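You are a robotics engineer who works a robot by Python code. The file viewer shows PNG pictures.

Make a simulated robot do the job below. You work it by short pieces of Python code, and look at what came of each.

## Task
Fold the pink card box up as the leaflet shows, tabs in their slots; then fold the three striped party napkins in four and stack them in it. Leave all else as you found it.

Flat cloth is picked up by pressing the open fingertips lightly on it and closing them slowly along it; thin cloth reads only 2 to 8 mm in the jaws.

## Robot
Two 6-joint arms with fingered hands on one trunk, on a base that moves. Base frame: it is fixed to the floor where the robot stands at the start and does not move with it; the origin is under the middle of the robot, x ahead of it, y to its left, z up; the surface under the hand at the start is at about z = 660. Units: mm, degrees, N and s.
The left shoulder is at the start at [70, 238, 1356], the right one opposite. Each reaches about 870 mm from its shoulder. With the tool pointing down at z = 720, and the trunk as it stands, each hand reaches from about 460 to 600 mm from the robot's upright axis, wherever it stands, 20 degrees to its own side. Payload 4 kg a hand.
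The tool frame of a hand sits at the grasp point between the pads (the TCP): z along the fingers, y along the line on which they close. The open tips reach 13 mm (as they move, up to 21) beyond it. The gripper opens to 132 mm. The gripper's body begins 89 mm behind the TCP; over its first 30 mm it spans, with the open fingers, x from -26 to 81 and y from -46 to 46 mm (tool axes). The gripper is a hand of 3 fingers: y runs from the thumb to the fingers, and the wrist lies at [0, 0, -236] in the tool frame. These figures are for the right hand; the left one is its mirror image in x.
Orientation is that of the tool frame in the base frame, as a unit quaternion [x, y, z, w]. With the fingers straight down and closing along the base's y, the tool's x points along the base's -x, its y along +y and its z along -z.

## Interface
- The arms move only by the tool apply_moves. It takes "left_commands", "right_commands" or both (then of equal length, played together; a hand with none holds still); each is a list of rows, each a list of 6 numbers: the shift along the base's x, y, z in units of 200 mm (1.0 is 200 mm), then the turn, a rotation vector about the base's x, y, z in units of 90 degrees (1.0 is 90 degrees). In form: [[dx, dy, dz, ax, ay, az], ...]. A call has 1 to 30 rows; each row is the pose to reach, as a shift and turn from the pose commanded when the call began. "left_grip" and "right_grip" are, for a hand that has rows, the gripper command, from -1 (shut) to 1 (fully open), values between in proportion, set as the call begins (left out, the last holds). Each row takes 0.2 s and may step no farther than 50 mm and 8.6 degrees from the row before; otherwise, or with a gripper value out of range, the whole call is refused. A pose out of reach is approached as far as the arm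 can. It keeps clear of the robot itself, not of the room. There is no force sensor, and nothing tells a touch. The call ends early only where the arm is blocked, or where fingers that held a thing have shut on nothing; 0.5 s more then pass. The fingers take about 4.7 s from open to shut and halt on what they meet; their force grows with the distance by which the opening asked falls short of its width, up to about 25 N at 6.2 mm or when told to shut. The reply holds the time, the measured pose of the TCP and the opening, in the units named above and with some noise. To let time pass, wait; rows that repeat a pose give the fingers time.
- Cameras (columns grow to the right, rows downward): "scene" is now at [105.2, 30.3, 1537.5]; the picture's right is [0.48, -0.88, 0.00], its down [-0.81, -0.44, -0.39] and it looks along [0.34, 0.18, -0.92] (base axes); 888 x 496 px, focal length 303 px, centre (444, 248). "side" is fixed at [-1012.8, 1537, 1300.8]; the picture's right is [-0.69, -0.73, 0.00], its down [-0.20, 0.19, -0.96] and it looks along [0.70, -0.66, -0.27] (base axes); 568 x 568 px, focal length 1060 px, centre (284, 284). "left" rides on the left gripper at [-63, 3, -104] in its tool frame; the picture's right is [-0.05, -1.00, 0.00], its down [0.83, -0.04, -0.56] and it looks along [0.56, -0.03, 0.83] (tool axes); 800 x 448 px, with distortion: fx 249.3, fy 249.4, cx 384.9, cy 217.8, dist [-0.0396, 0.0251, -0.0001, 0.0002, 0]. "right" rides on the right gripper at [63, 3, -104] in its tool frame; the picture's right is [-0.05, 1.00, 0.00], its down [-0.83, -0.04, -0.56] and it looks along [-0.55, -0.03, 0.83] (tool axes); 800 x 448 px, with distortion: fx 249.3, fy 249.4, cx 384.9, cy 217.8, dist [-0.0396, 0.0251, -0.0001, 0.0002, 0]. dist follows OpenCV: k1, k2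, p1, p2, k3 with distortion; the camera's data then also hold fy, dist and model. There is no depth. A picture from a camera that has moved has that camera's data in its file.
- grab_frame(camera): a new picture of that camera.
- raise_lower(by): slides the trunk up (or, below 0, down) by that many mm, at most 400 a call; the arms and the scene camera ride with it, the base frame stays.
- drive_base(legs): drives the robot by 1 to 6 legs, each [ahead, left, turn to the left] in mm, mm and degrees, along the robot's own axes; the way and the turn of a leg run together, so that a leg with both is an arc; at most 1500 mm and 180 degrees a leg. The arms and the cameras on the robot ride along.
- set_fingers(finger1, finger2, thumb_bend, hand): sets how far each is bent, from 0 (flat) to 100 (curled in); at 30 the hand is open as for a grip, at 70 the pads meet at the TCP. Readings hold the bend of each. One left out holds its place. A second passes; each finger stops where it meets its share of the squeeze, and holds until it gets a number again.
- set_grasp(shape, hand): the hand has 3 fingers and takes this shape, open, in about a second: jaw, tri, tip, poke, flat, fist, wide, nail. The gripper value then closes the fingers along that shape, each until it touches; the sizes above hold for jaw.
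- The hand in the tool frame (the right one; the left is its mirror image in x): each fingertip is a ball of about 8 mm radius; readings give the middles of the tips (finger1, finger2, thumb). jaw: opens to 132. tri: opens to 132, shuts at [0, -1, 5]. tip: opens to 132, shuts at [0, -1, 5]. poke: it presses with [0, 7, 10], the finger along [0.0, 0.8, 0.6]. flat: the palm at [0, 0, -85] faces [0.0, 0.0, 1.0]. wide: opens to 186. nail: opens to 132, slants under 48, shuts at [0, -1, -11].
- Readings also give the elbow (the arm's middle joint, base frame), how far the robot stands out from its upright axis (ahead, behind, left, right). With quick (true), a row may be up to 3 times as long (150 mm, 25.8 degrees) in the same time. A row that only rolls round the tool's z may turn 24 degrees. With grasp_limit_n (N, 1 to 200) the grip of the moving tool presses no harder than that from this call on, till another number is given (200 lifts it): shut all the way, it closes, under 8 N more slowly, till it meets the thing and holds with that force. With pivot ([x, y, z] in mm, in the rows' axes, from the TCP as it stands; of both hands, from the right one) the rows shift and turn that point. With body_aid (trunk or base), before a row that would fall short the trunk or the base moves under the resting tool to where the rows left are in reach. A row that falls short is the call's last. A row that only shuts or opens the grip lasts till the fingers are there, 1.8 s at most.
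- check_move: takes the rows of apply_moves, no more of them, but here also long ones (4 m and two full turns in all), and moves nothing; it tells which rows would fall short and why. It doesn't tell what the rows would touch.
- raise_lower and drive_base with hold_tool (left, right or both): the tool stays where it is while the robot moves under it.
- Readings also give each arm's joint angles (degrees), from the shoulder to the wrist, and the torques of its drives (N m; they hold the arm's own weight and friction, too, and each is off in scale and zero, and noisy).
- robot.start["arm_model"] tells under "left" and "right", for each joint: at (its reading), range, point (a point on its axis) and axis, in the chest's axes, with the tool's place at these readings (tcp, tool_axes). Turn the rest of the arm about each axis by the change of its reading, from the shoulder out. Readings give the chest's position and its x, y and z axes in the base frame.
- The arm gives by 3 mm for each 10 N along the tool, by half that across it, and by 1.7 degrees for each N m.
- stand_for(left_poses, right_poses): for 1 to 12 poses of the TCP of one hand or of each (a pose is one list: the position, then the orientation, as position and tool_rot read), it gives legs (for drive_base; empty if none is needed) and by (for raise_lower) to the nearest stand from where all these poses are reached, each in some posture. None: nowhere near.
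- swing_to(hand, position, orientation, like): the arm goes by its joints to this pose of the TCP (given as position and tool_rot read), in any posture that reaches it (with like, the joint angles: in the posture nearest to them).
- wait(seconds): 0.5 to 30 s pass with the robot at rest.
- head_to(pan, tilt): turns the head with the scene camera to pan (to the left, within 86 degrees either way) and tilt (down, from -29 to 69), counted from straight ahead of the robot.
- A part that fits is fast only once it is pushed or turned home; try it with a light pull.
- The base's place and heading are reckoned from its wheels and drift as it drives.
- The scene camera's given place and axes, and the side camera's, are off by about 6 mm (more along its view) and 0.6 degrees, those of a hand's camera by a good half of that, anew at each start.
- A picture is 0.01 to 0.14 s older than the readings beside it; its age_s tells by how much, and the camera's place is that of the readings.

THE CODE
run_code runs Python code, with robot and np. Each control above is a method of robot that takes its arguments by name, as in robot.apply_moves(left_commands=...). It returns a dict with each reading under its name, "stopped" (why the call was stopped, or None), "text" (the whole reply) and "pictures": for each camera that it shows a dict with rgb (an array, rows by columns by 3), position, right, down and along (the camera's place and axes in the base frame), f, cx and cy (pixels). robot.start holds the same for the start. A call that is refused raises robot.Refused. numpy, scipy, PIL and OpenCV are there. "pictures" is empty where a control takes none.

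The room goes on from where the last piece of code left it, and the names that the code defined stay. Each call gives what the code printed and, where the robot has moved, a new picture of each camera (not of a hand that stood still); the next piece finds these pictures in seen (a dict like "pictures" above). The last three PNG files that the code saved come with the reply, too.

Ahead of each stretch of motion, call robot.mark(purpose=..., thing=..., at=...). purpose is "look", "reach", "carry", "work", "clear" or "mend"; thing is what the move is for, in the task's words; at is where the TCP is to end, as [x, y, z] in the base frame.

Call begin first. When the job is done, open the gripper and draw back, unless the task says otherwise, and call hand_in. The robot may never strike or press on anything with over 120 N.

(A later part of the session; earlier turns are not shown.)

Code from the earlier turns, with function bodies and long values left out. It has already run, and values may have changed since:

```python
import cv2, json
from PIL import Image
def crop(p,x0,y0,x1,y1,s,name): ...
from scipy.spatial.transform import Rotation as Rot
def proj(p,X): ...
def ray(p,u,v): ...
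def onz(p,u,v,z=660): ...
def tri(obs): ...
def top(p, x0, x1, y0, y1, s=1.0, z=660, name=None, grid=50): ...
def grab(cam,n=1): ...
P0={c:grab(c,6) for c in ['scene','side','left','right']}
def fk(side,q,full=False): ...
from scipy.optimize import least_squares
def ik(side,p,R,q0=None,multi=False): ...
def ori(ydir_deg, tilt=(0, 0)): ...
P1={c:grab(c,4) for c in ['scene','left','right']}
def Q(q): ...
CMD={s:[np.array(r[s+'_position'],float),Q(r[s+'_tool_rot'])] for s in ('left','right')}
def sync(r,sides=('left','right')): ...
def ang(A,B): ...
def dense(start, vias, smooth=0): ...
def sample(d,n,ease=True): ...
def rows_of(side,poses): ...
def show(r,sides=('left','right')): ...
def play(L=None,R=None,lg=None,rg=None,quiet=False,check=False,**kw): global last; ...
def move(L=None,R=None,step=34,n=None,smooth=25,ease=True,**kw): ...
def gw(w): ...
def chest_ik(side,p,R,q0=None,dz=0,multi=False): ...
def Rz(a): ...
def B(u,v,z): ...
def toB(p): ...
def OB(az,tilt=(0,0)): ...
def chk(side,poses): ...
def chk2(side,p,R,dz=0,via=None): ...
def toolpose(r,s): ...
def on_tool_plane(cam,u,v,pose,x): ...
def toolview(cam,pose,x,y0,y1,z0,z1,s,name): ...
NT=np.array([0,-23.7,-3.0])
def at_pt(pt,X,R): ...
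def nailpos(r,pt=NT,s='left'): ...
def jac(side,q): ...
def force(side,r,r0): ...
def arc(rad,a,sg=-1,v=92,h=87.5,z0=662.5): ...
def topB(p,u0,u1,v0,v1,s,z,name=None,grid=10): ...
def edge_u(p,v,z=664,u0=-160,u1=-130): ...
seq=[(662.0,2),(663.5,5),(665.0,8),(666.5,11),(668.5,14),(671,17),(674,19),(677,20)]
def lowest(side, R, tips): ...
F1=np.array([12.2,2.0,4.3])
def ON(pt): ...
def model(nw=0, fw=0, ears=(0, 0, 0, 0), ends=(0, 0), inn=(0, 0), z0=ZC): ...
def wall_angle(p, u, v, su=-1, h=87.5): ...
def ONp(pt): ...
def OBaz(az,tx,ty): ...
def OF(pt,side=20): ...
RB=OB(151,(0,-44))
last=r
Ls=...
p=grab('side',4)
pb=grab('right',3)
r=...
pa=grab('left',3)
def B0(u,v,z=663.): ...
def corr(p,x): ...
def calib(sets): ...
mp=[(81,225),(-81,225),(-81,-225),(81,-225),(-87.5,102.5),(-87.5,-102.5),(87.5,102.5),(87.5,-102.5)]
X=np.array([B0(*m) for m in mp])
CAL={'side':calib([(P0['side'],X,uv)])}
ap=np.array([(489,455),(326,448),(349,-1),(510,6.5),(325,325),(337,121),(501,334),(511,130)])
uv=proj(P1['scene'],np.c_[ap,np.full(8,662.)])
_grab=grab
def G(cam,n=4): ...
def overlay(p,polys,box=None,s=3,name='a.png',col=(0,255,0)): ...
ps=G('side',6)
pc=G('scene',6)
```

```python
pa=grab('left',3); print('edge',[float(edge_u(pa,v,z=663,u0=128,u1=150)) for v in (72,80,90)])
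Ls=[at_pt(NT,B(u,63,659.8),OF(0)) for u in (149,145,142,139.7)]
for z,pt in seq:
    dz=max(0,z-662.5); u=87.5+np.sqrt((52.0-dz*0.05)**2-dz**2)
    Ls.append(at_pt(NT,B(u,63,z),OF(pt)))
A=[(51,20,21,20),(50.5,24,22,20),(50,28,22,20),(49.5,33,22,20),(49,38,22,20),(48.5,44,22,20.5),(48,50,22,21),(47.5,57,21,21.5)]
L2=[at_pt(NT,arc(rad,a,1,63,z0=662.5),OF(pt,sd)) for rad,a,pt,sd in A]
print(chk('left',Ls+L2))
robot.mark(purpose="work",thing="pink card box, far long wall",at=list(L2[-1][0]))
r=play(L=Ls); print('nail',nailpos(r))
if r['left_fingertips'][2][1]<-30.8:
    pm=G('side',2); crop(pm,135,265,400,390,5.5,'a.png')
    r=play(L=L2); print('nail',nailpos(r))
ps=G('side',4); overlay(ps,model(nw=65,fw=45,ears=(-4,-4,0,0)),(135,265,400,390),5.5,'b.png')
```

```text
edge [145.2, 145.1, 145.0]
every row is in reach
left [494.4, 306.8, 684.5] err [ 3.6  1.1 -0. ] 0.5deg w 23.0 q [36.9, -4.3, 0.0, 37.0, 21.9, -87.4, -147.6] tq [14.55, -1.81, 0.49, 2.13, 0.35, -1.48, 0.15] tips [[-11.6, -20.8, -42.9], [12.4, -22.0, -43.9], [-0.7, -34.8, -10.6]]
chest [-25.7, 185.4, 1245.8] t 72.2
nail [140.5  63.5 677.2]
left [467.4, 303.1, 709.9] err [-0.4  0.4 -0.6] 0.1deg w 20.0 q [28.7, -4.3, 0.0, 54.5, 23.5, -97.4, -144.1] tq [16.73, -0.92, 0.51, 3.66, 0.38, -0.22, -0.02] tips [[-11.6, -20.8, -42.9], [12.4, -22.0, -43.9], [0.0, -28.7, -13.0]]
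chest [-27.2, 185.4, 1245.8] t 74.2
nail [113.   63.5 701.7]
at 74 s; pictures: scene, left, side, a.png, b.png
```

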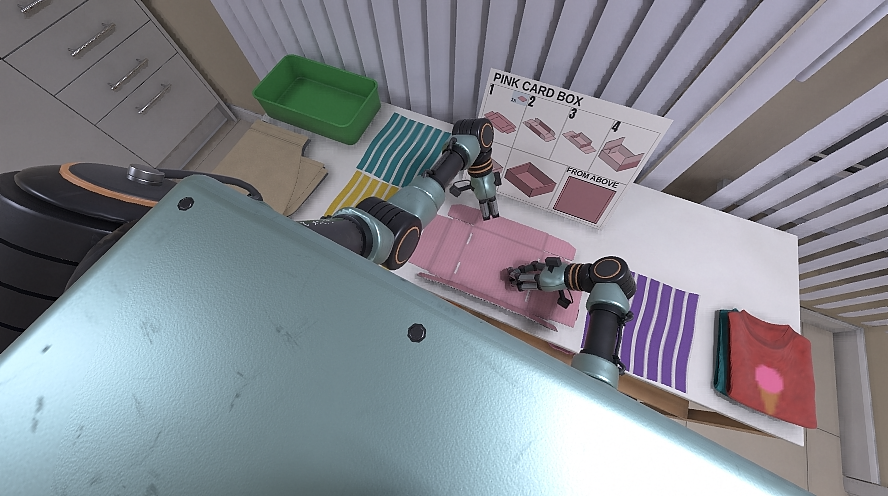

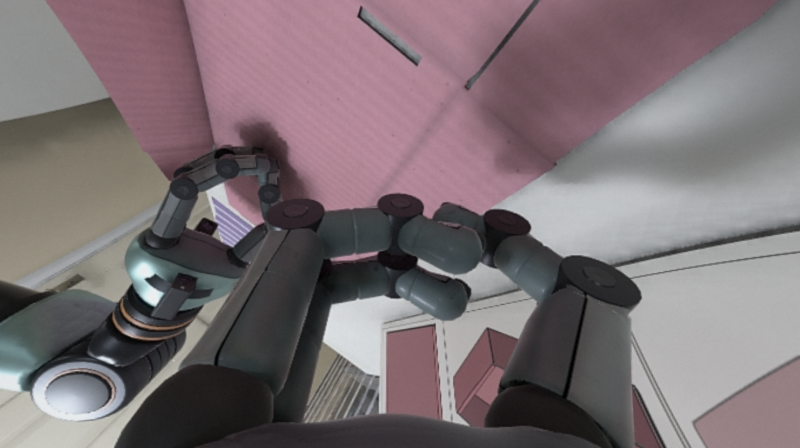

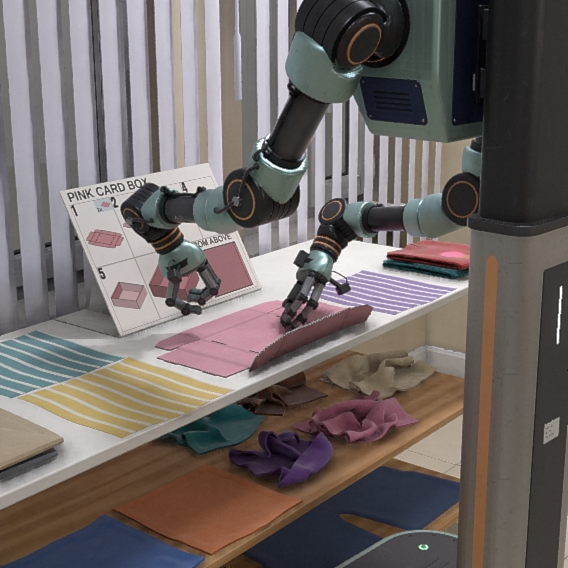

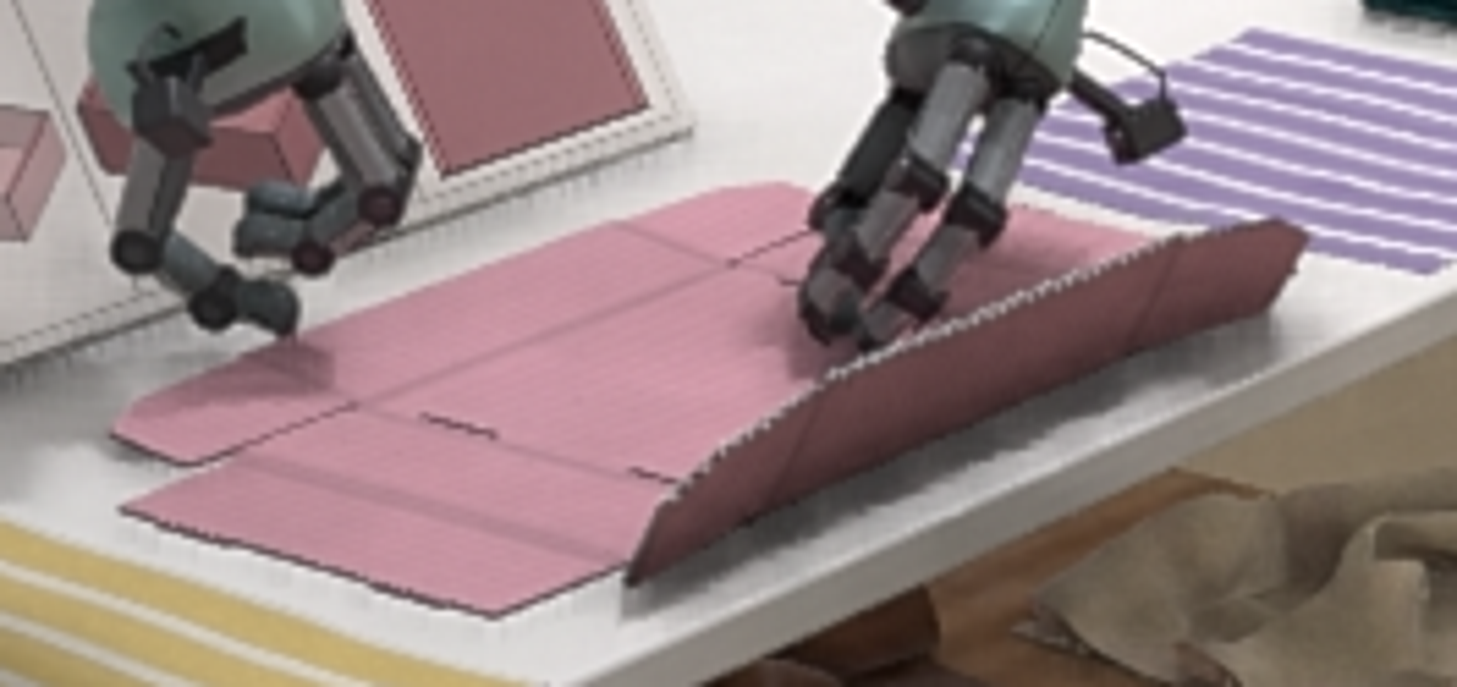

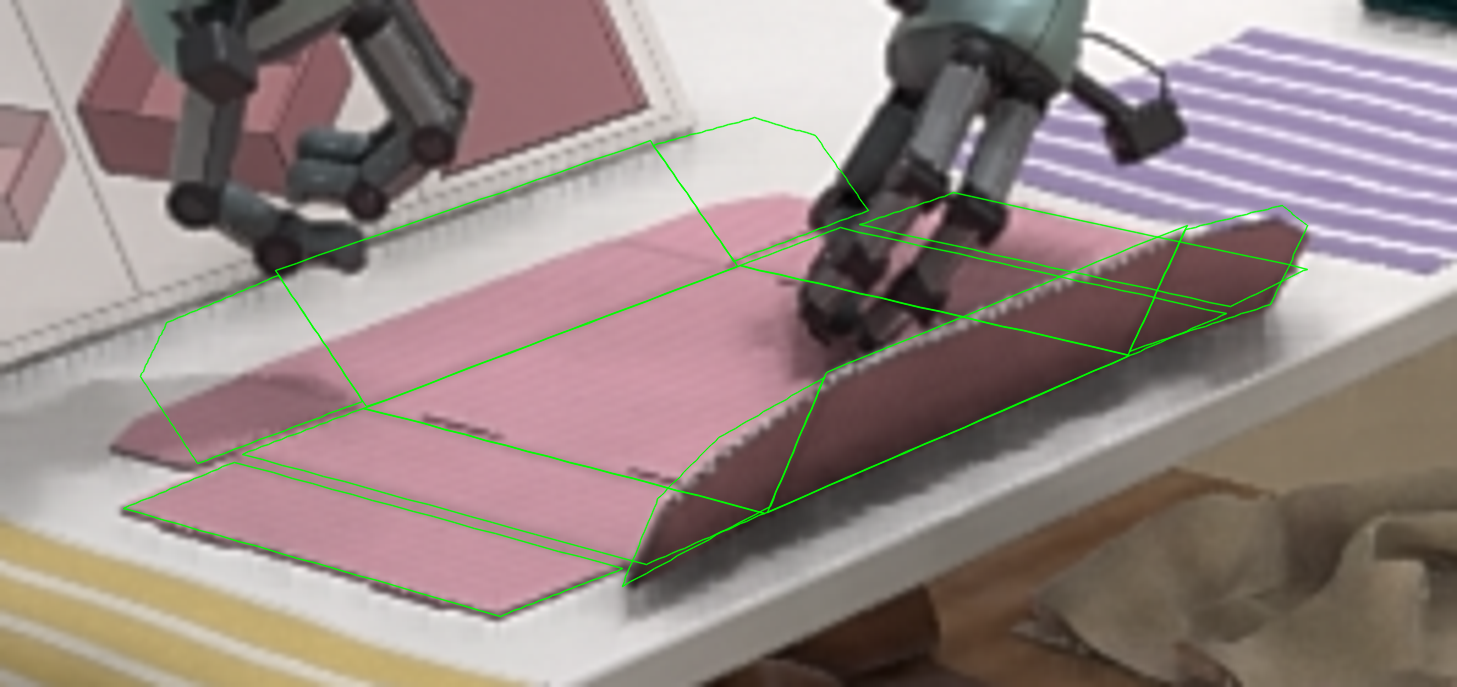

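```python
pa=G('left',12); pb=G('right',12)
def enh(p,x0,y0,x1,y1,s,name,g=0.6):
    a=(255*(p['rgb'][y0:y1,x0:x1]/255.)**g).astype(np.uint8); Image.fromarray(a).resize((int((x1-x0)*s),int((y1-y0)*s)),Image.LANCZOS).save(name)
enh(pa,380,190,530,330,8,'a.png'); enh(pa,160,130,300,230,9,'b.png'); enh(pb,340,150,460,250,10,'c.png')
print('edge',[float(edge_u(pa,v,z=663,u0=128,u1=150)) for v in (72,80,90)],[float(edge_u(pb,v,z=663,u0=128,u1=165)) for v in (-95,-80,-60)])
```

```text
edge [143.1, 143.1, 143.1] [145.6, 145.9, 145.5]
at 74 s; pictures: a.png, b.png, c.png
```

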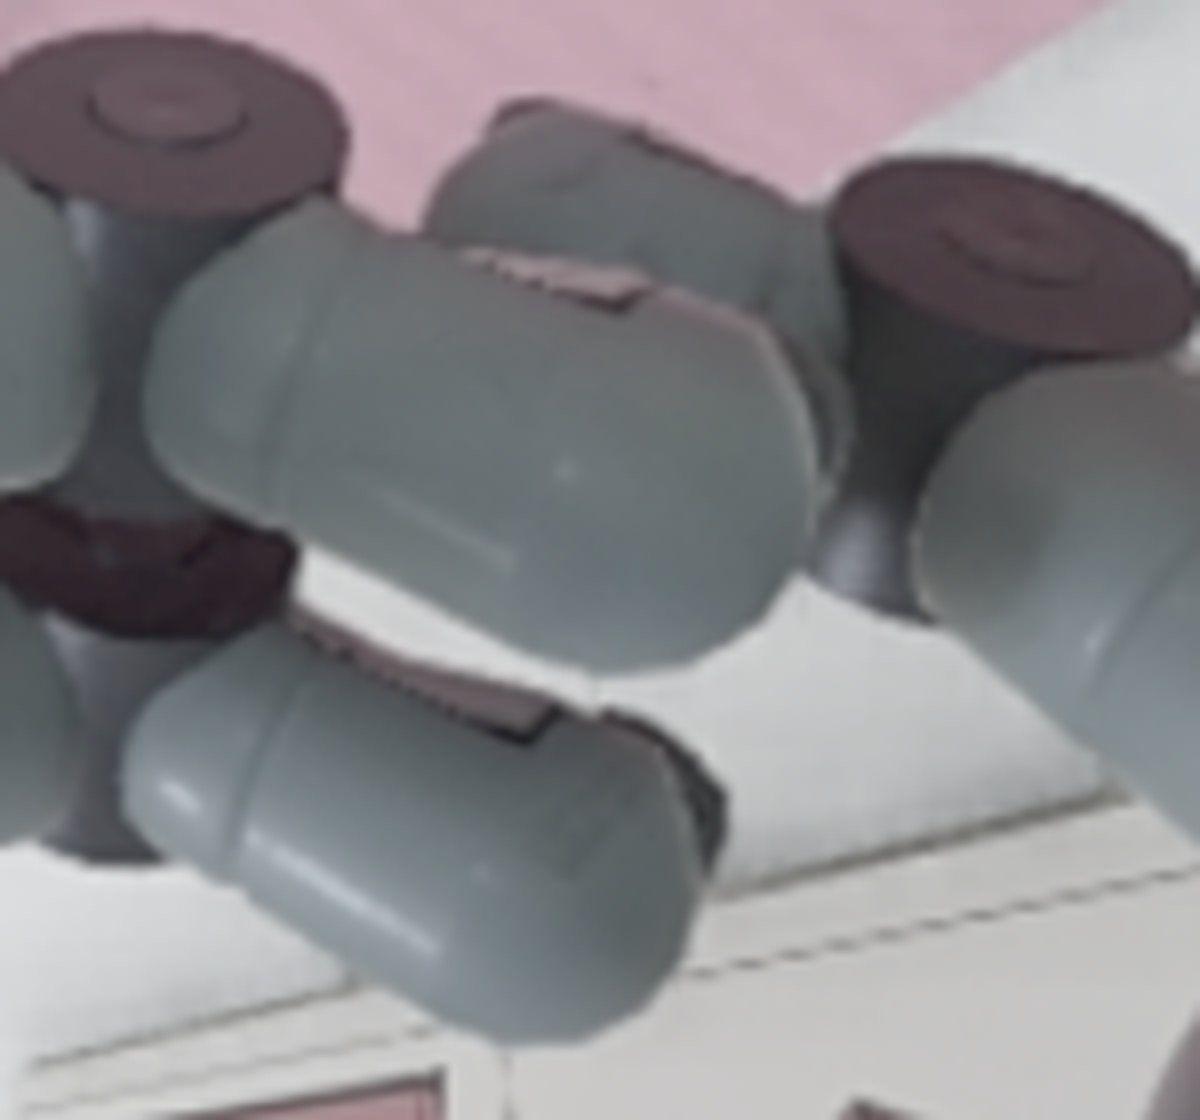

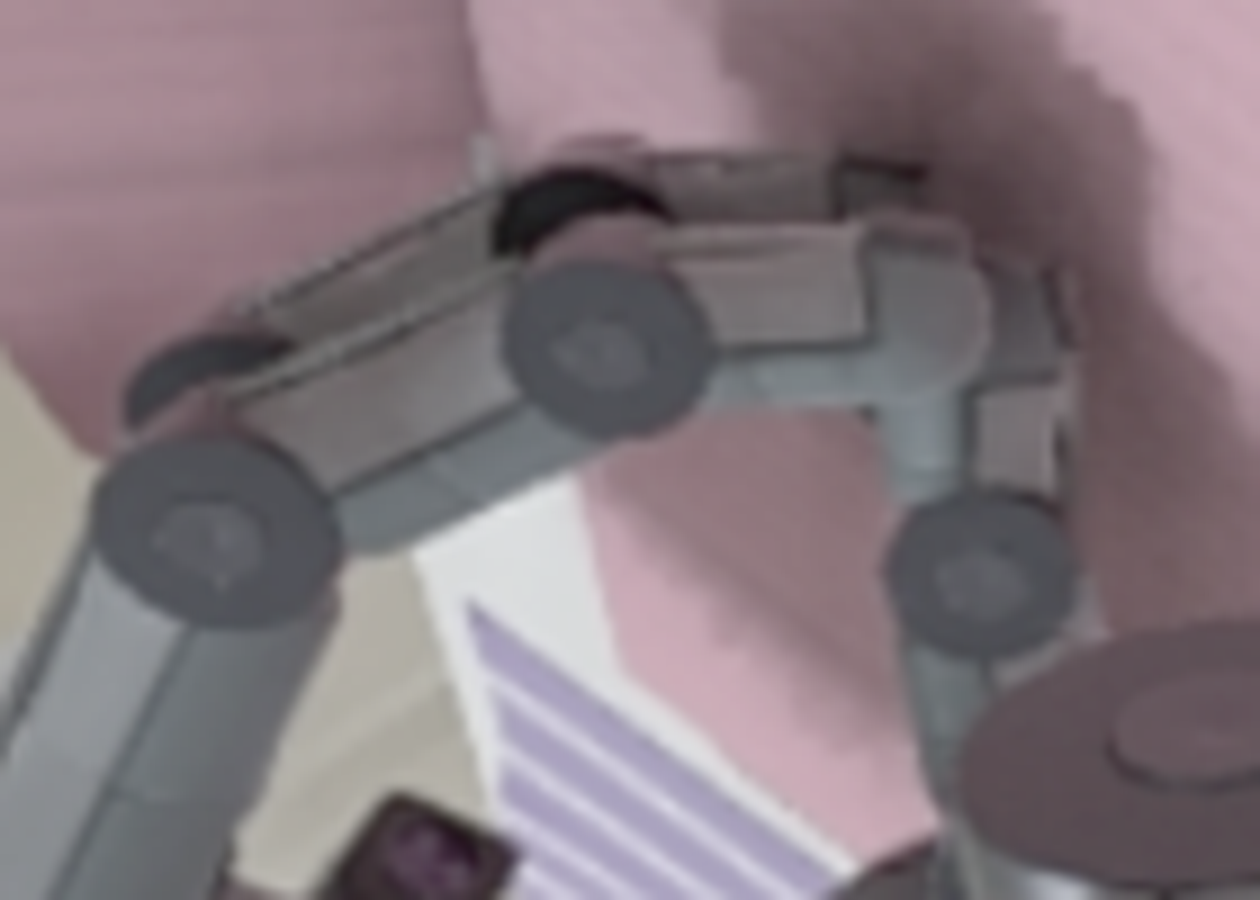

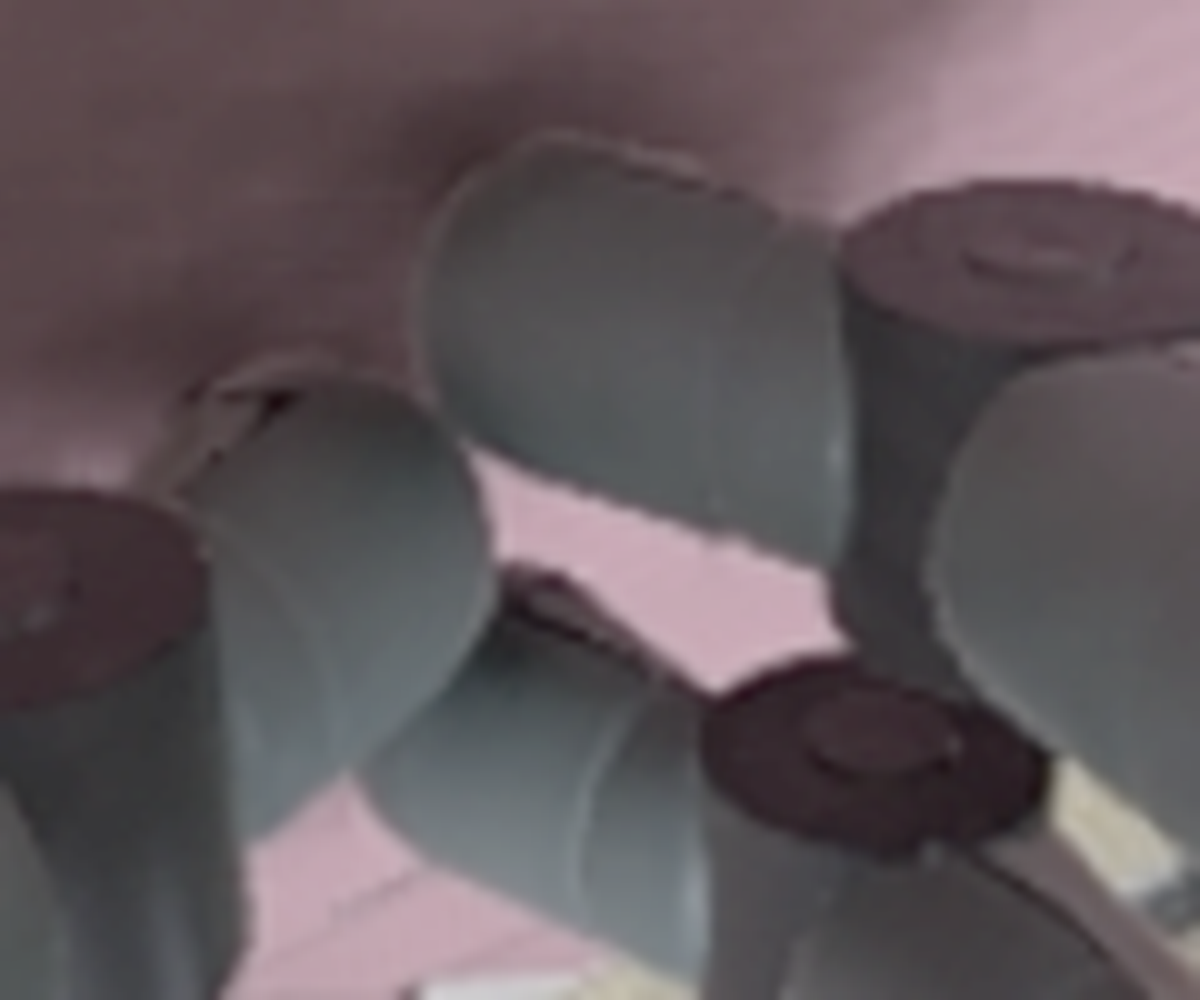

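```python
BOX=dict(c=B(-0.7,0,0)[:2],th=8.9)
pc=G('scene',8); ps=G('side',8)
overlay(pc,model(nw=63,ears=(-4,-4,0,0)),(400,180,610,350),6.5,'a.png')
overlay(ps,model(nw=63,ears=(-4,-4,0,0)),(135,275,400,390),5.5,'b.png')
F1o=np.array([12,53,7.])
RS=OB(158,(-6,-40))
for a in (63,40):
    X=arc(58,a,-1,-60,z0=662)+[0,0,8]; print(chk2('right',*at_pt(F1o,X,RS)), toB(at_pt(F1o,X,RS)[0]+RS@[0,-54,6]).round())
```

```text
0 [ -11.   -8.    0.  103.   33.  -91. -165.] OK [-10. -86. 714.]
0 [ -14.   -7.    0.  103.   33.  -88. -167.] OK [-28. -86. 699.]
at 74 s; pictures: scene, side, a.png, b.png
```

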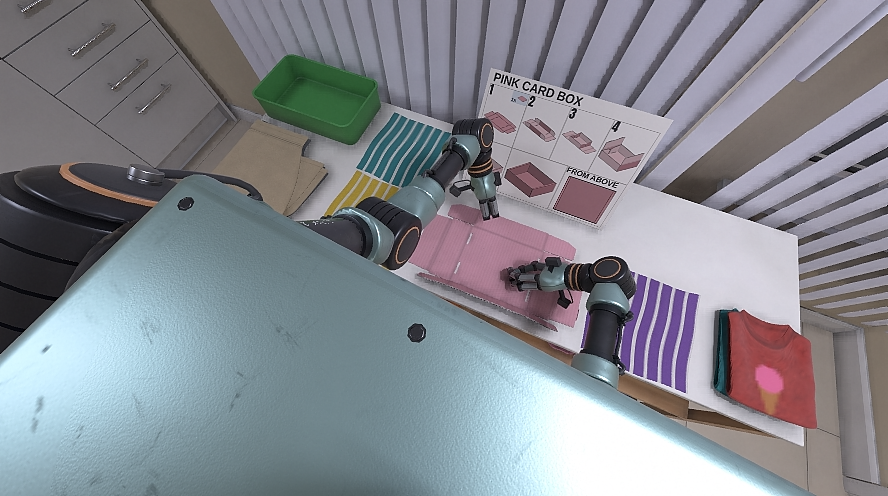

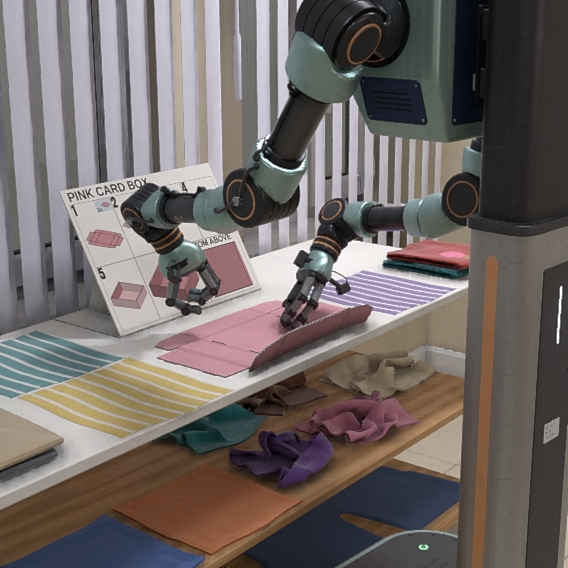

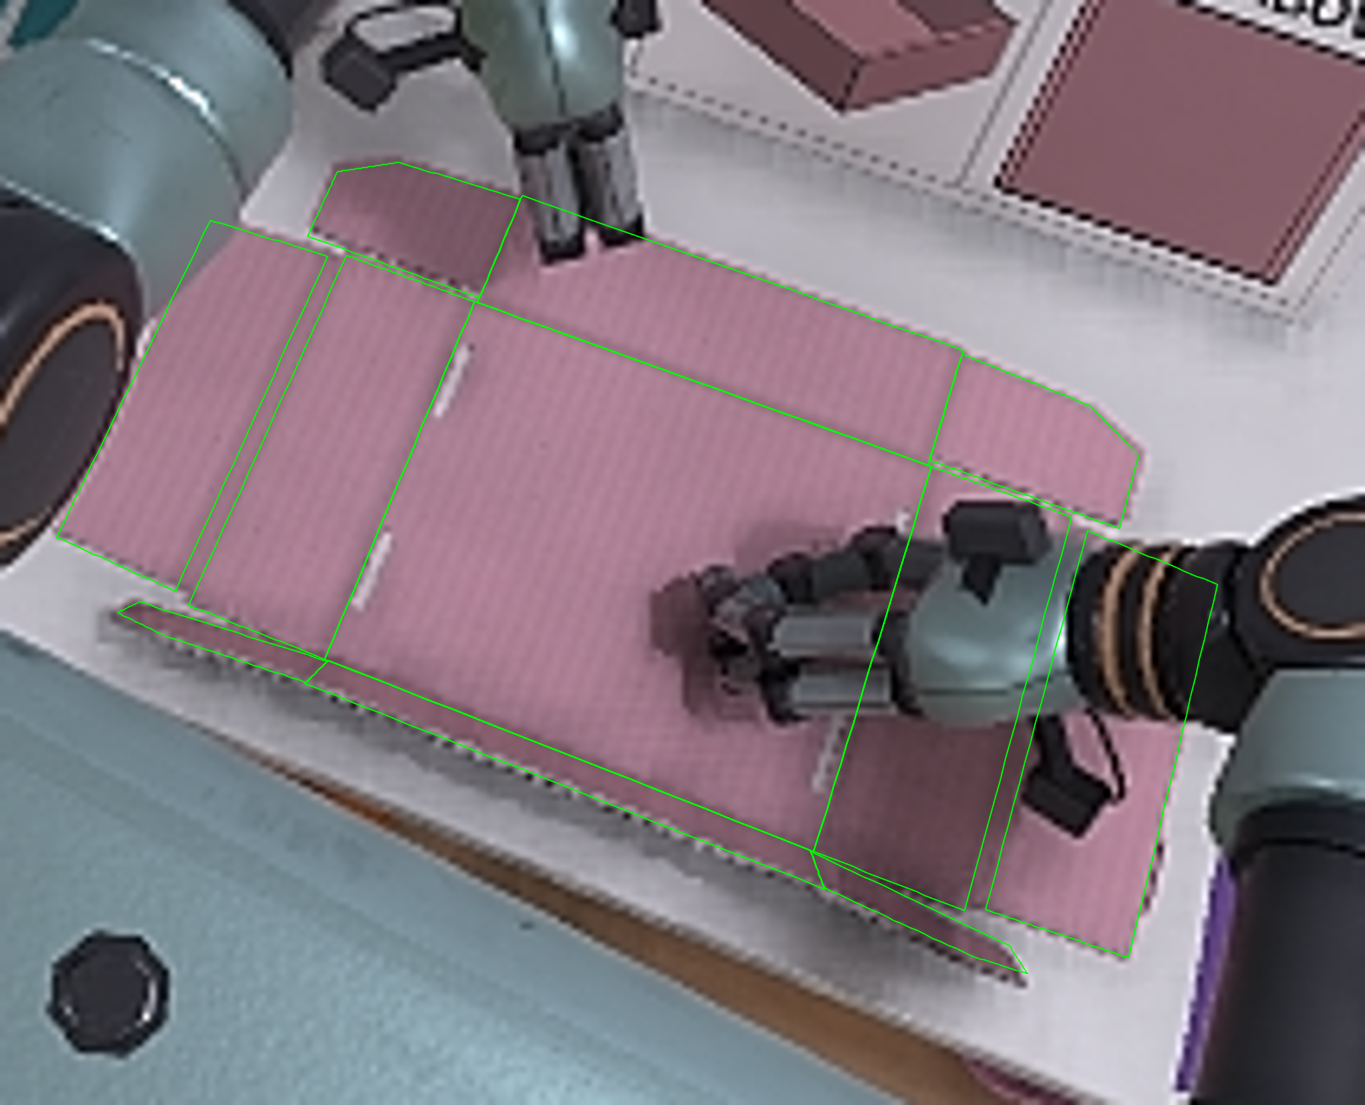

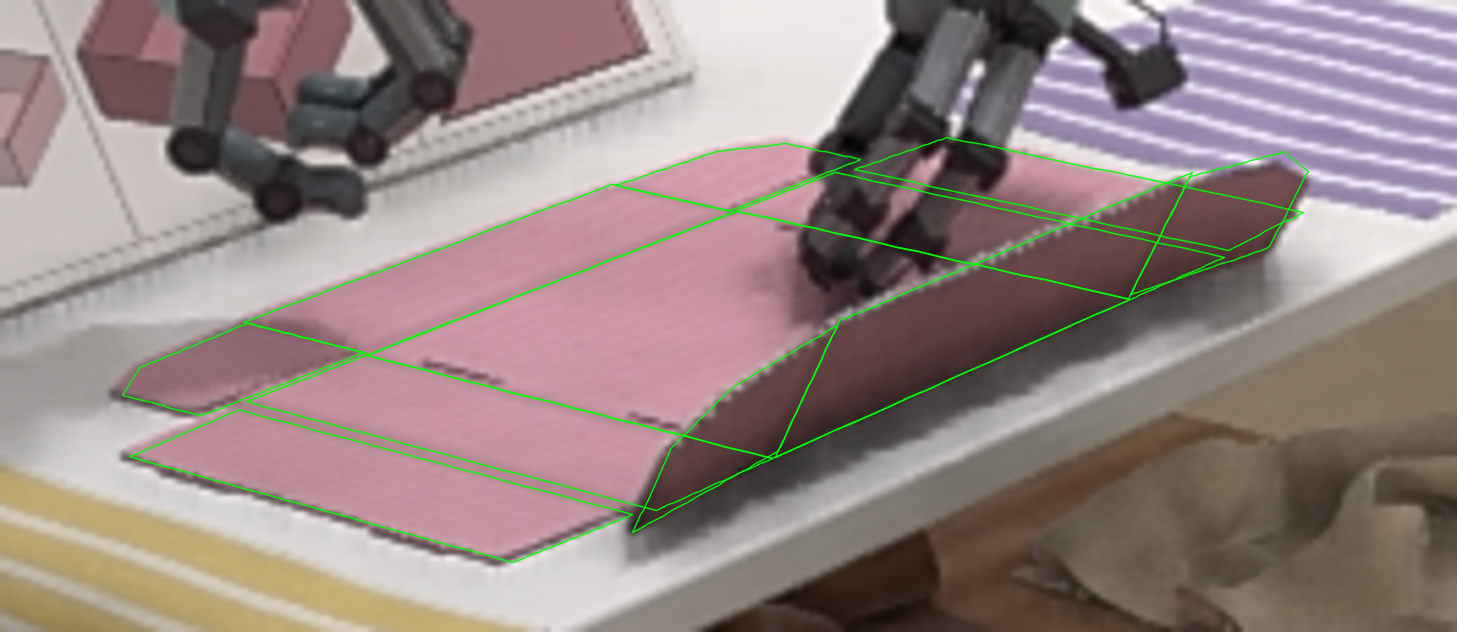

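```python
BOX=dict(c=BOX['c'],th=8.5)
Rp=[(CMD['right'][0]+[-4,-2,36],CMD['right'][1]),at_pt(F1o,B(-100,-60,742),RS),at_pt(F1o,B(-114,-60,732),RS)]
Lp=[at_pt(NT,B(150,63,697),OF(16)),at_pt(NT,B(166,63,676),OF(12))]
move(L=Lp,R=Rp,n=11,smooth=10,check=True)
robot.mark(purpose="mend",thing="pink card box, rock the far wall up",at=list(Rp[-1][0]))
r=move(L=Lp,R=Rp,n=12,smooth=10,rg=gw(90))
pb=G('right',4); overlay(pb,model(nw=63,ears=(-4,-4,0,0)),None,1.6,'a.png')
print(nailpos(r,np.array(r['right_fingertips'][0]),'right'))
pc=G('scene',6); overlay(pc,model(nw=63,ears=(-4,-4,0,0)),(400,180,610,350),6,'b.png')
```

```text
every row is in reach
left fingertips at the last pose, as now bent (base frame): [[531.0, 347.0, 710.0], [546.0, 330.0, 717.0], [542.0, 330.0, 682.0]]
right fingertips at the last pose, as now bent (base frame): [[323.0, 151.0, 727.0], [332.0, 169.0, 741.0], [338.0, 157.0, 733.0]]
left [517.8, 310.4, 680.3] err [-0.3  0.4 -0.1] 0.3deg w 20.0 q [34.0, -4.8, 0.0, 43.0, 19.4, -82.8, -147.2] tq [17.56, -1.97, 0.36, 3.59, 0.24, -0.1, -0.02] tips [[-11.6, -20.8, -42.9], [12.4, -22.0, -43.9], [0.0, -28.7, -13.0]]
right [332.3, 156.0, 736.5] err [-0.4 -0.1 -0.4] 0.6deg w 90.5 q [-11.9, -7.8, 0.0, 105.1, 33.2, -92.5, -164.3] tq [3.78, -2.73, 0.16, 6.02, 0.6, -0.02, 0.02] tips [[11.9, 52.7, 4.5], [-11.8, 52.8, 5.3], [-0.3, -53.6, 3.9]]
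chest [-23.8, 185.6, 1245.6] t 77.7
[-114.4  -61.9  733.9]
at 78 s; pictures: scene, right, left, side, a.png, b.png
```

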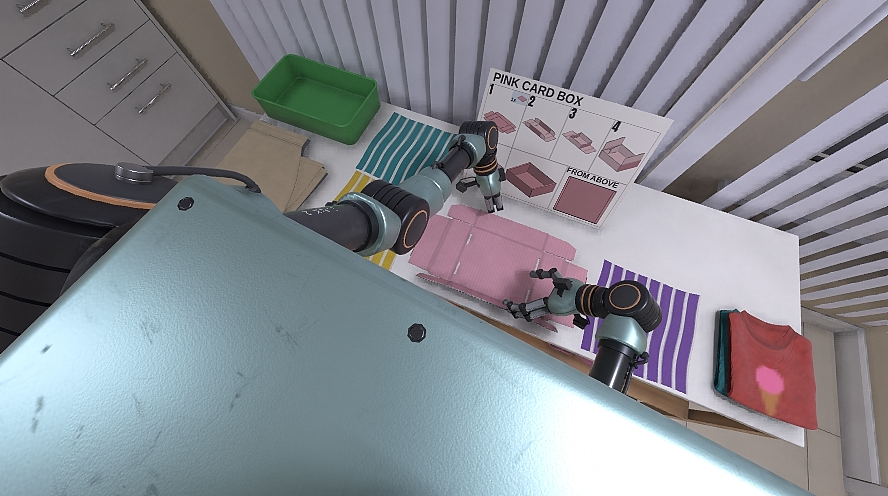

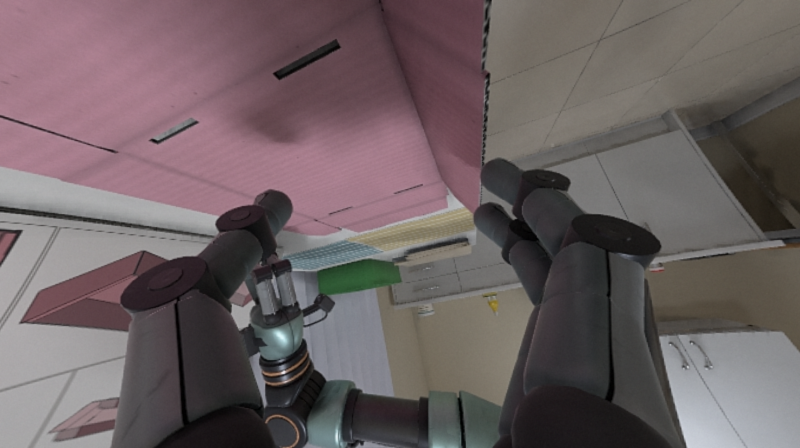

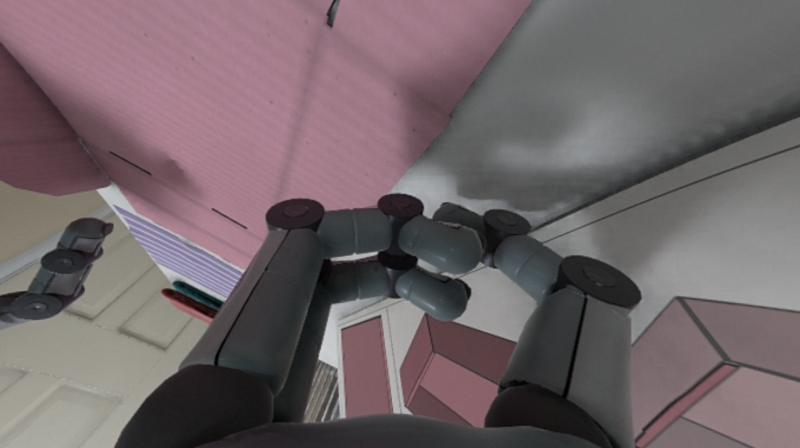

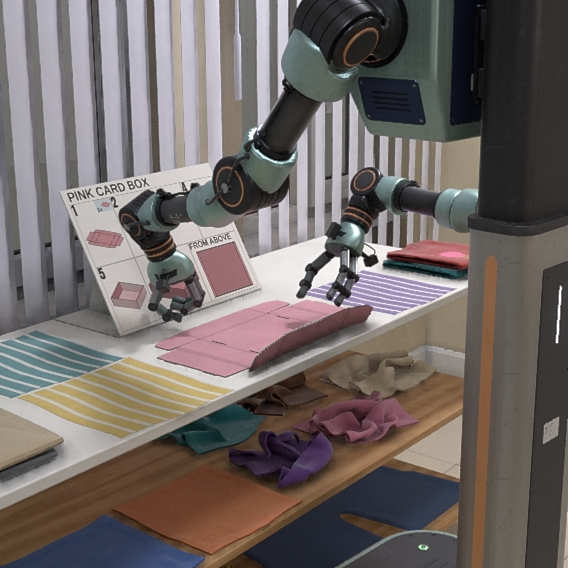

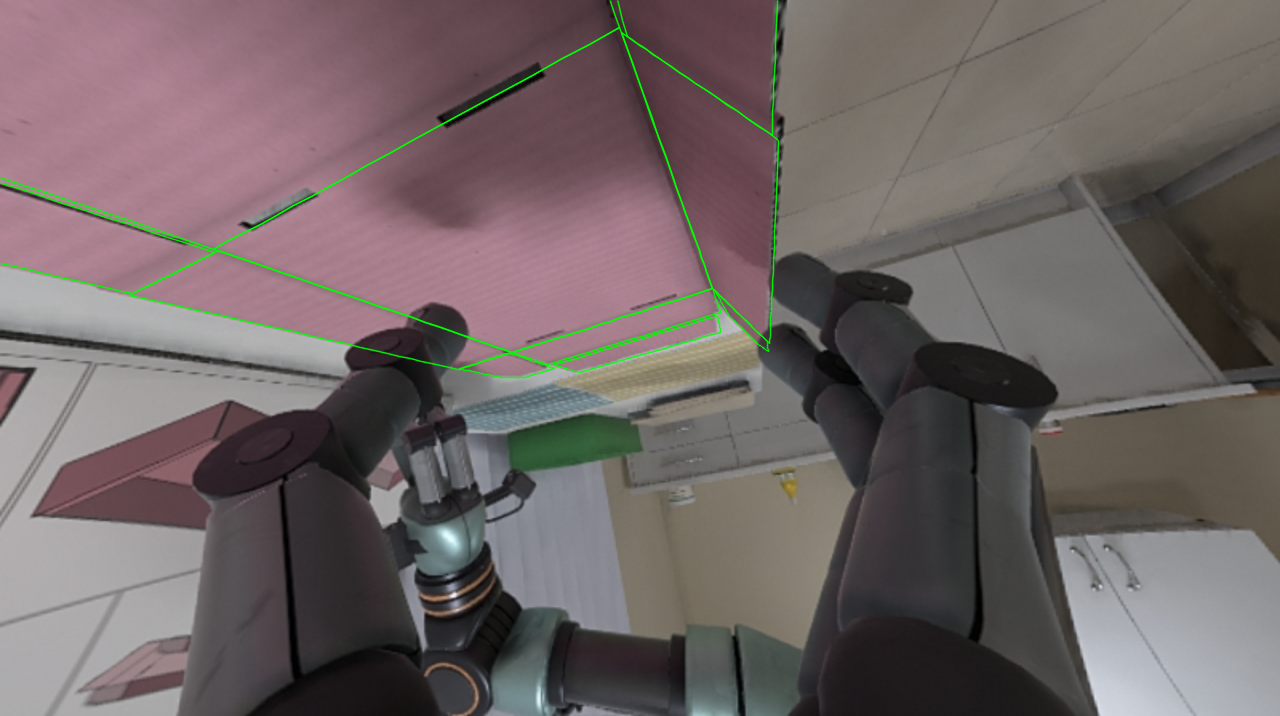

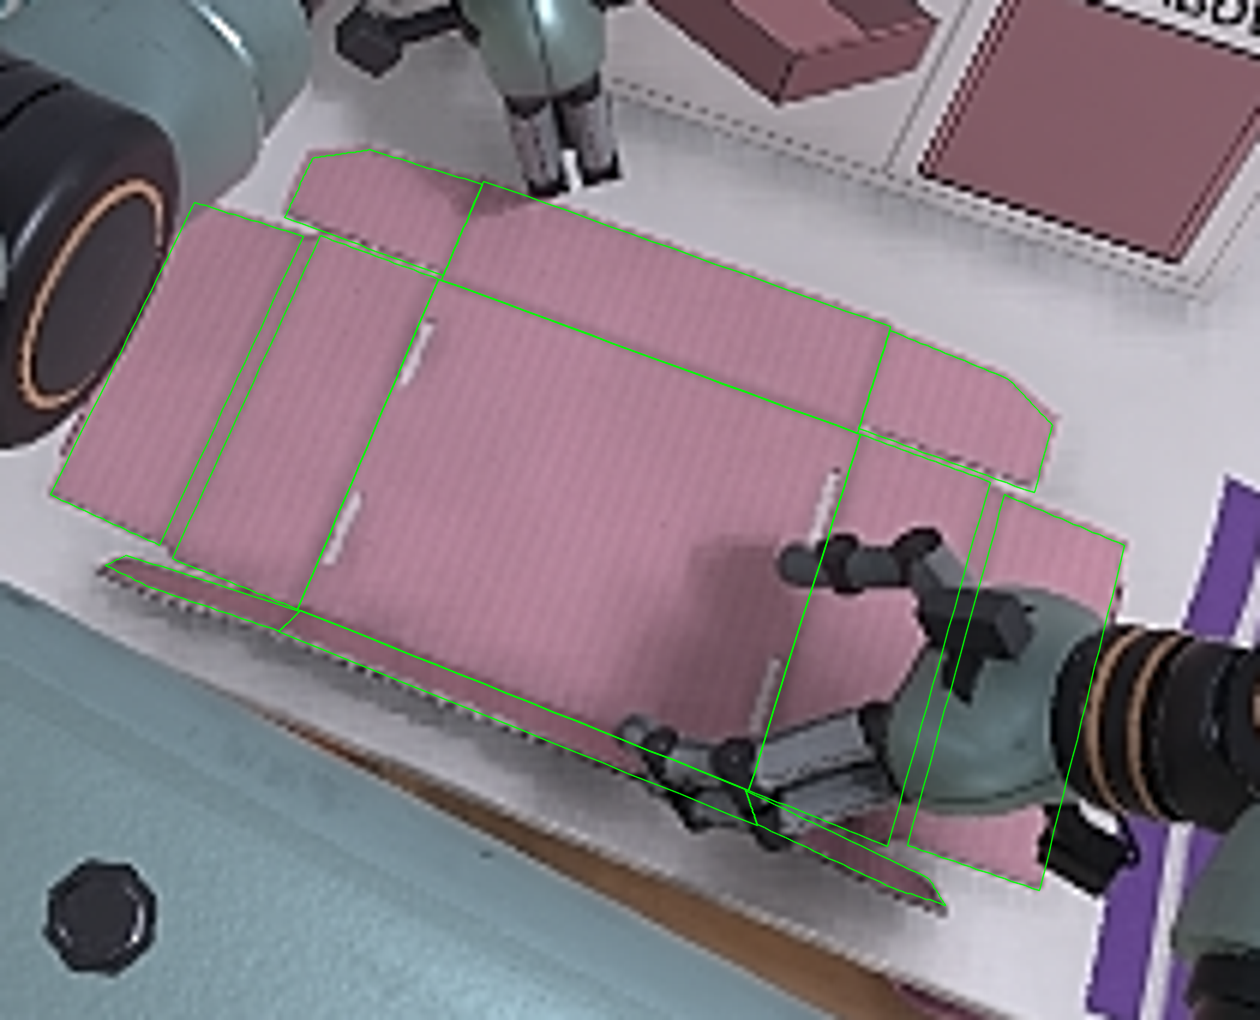

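```python
F1o=np.array([11.9,52.7,4.5])
Rs=[at_pt(F1o,B(-114.5,-61,727),RS)]+[at_pt(F1o,arc(58,a,-1,-61,z0=662)+Rz(8.5)@[-0.7,0,8],RS) for a in (63,59,54,49,44,41,40)]
robot.mark(purpose="mend",thing="pink card box, rock the far wall up",at=list(Rs[-1][0]))
r=play(R=Rs)
ps=G('side',6); overlay(ps,model(nw=40),(135,255,400,390),5.5,'a.png')
```

```text
right [313.6, 153.9, 709.8] err [-0.5 -0.  -0.5] 0.6deg w 90.5 q [-14.8, -7.2, 0.0, 102.8, 33.8, -88.3, -167.4] tq [3.18, -2.86, -0.15, 5.85, 0.5, 0.05, -0.07] tips [[11.9, 52.7, 4.5], [-11.8, 52.8, 5.3], [-0.3, -53.6, 3.9]]
chest [-23.9, 185.5, 1245.6] t 79.6
at 80 s; pictures: scene, right, side, a.png
```

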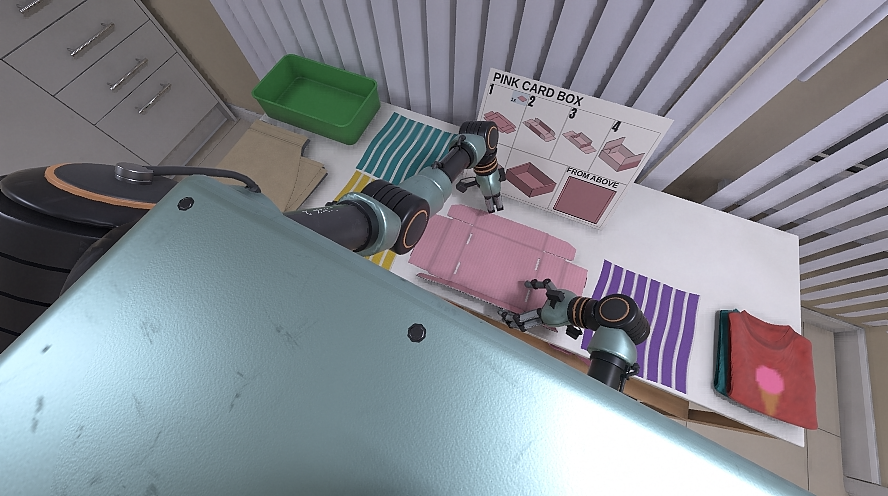

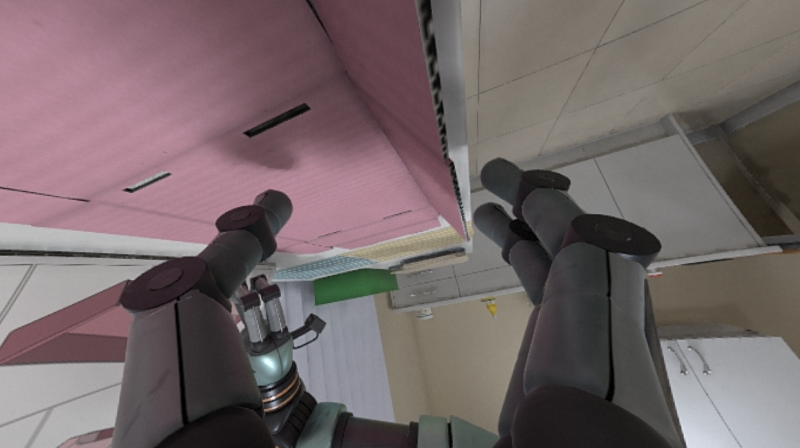

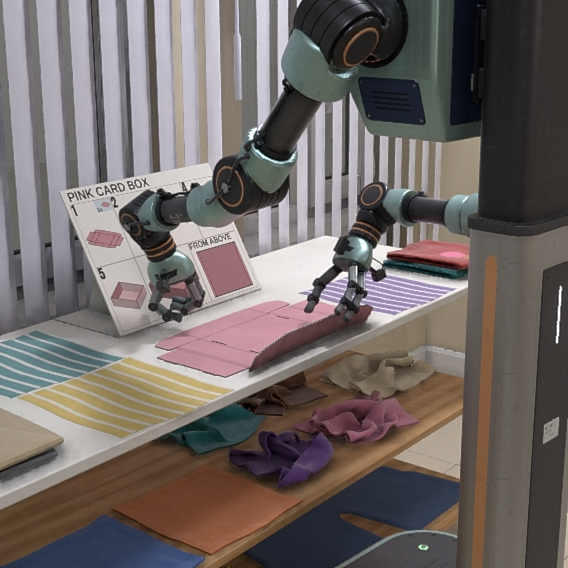

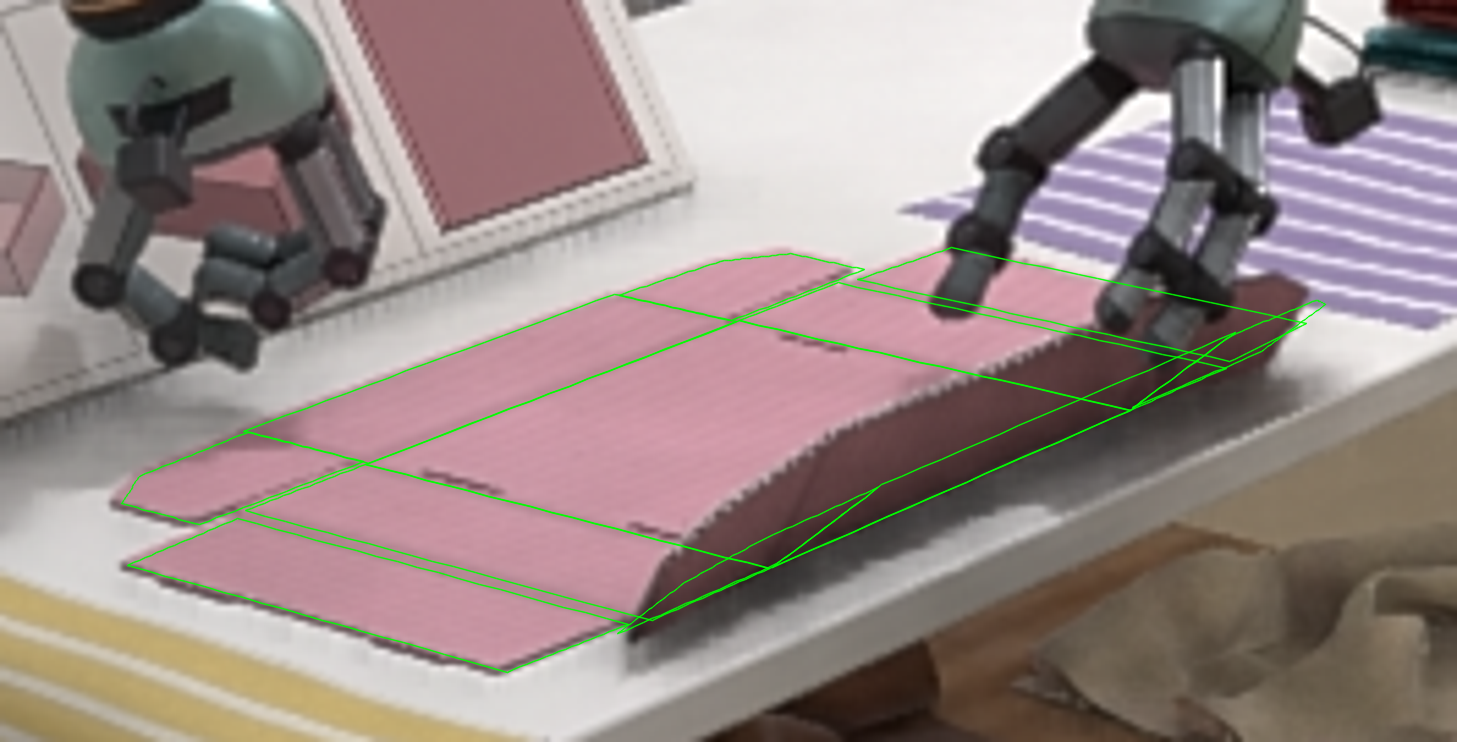

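```python
pb2=G('right',4)
def line2d(p,uv):
    o=toB(p['position']); d=Rz(-BOX['th'])@ray(p,*uv); return o,d
# edge = line along v: solve in the u-z plane (small yaw ignored)
def edge_uz(obs):
    A=[];b=[]
    for p,uv in obs:
        o,d=line2d(p,uv); n=np.array([-d[2],d[0]]); n/=np.linalg.norm(n); A.append(n); b.append(n@o[[0,2]])
    return np.linalg.lstsq(np.array(A),np.array(b),rcond=None)[0].round(1)
enh(pb,440,40,540,240,5,'a.png'); enh(pb2,410,100,510,260,6,'b.png')
print(toB(pb['position']),toB(pb2['position']))
print(edge_uz([(pb,(485,130)),(pb2,(455,180))]))
```

```text
[ -92.97598978 -182.71895369  775.        ] [-111.9935703  -182.10119072  748.3       ]
[-113.8  715.5]
at 80 s; pictures: a.png, b.png
```

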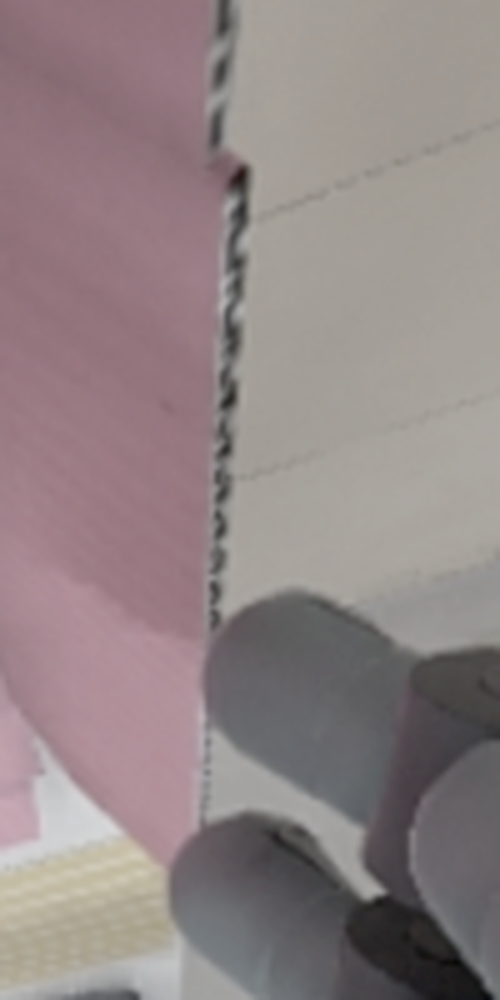

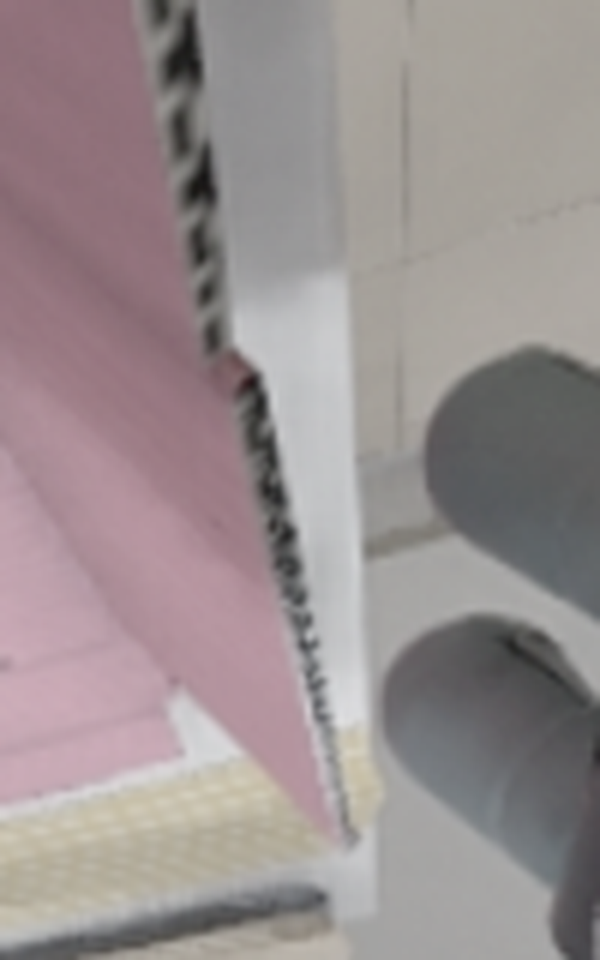

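```python
X,res=tri([(pb,440+238/5-.5,40+172/5-.5),(pb2,410+246/6-.5,100+378/6-.5)]); print(toB(X).round(1),res)
X,res=tri([(pb,440+166/5-.5,40+406/5-.5),(pb2,410+217/6-.5,100+523/6-.5)]); print('speck',toB(X).round(1),res)
print(nailpos(last,F1o,'right'))
```

```text
[-114.  -106.7  713.8] [array([-0.6, -0.2]), array([0.6, 0.2])]
speck [-109.8  -76.6  710.1] [array([-0.4, -0.1]), array([0.4, 0.1])]
[-133.2  -61.2  707.2]
at 80 s; pictures: none, as the robot has not moved
```

```python
pts=[(-131,716),(-125,725),(-116,728),(-112.5,724),(-112.5,720.5),(-113,717.5),(-115,714.5),(-118,712),(-121,709.5)]
Rs=[at_pt(F1o,B(u,-61,z),RS) for u,z in pts]
robot.mark(purpose="mend",thing="pink card box, rock the far wall up",at=list(Rs[-1][0]))
r=play(R=Rs)
ps=G('side',6); overlay(ps,model(nw=45),(135,255,400,390),5.5,'a.png')
```

```text
right [325.4, 155.4, 713.1] err [-0.2 -0.2  0.6] 0.8deg w 90.5 q [-12.6, -7.2, 0.0, 101.5, 33.8, -89.1, -166.5] tq [3.58, -1.58, -0.28, 5.35, 0.21, 0.28, -0.13] tips [[12.5, 55.1, 5.7], [-11.8, 52.8, 5.3], [-0.3, -53.6, 3.9]]
chest [-24.3, 185.5, 1245.6] t 81.8
at 82 s; pictures: scene, right, side, a.png
```

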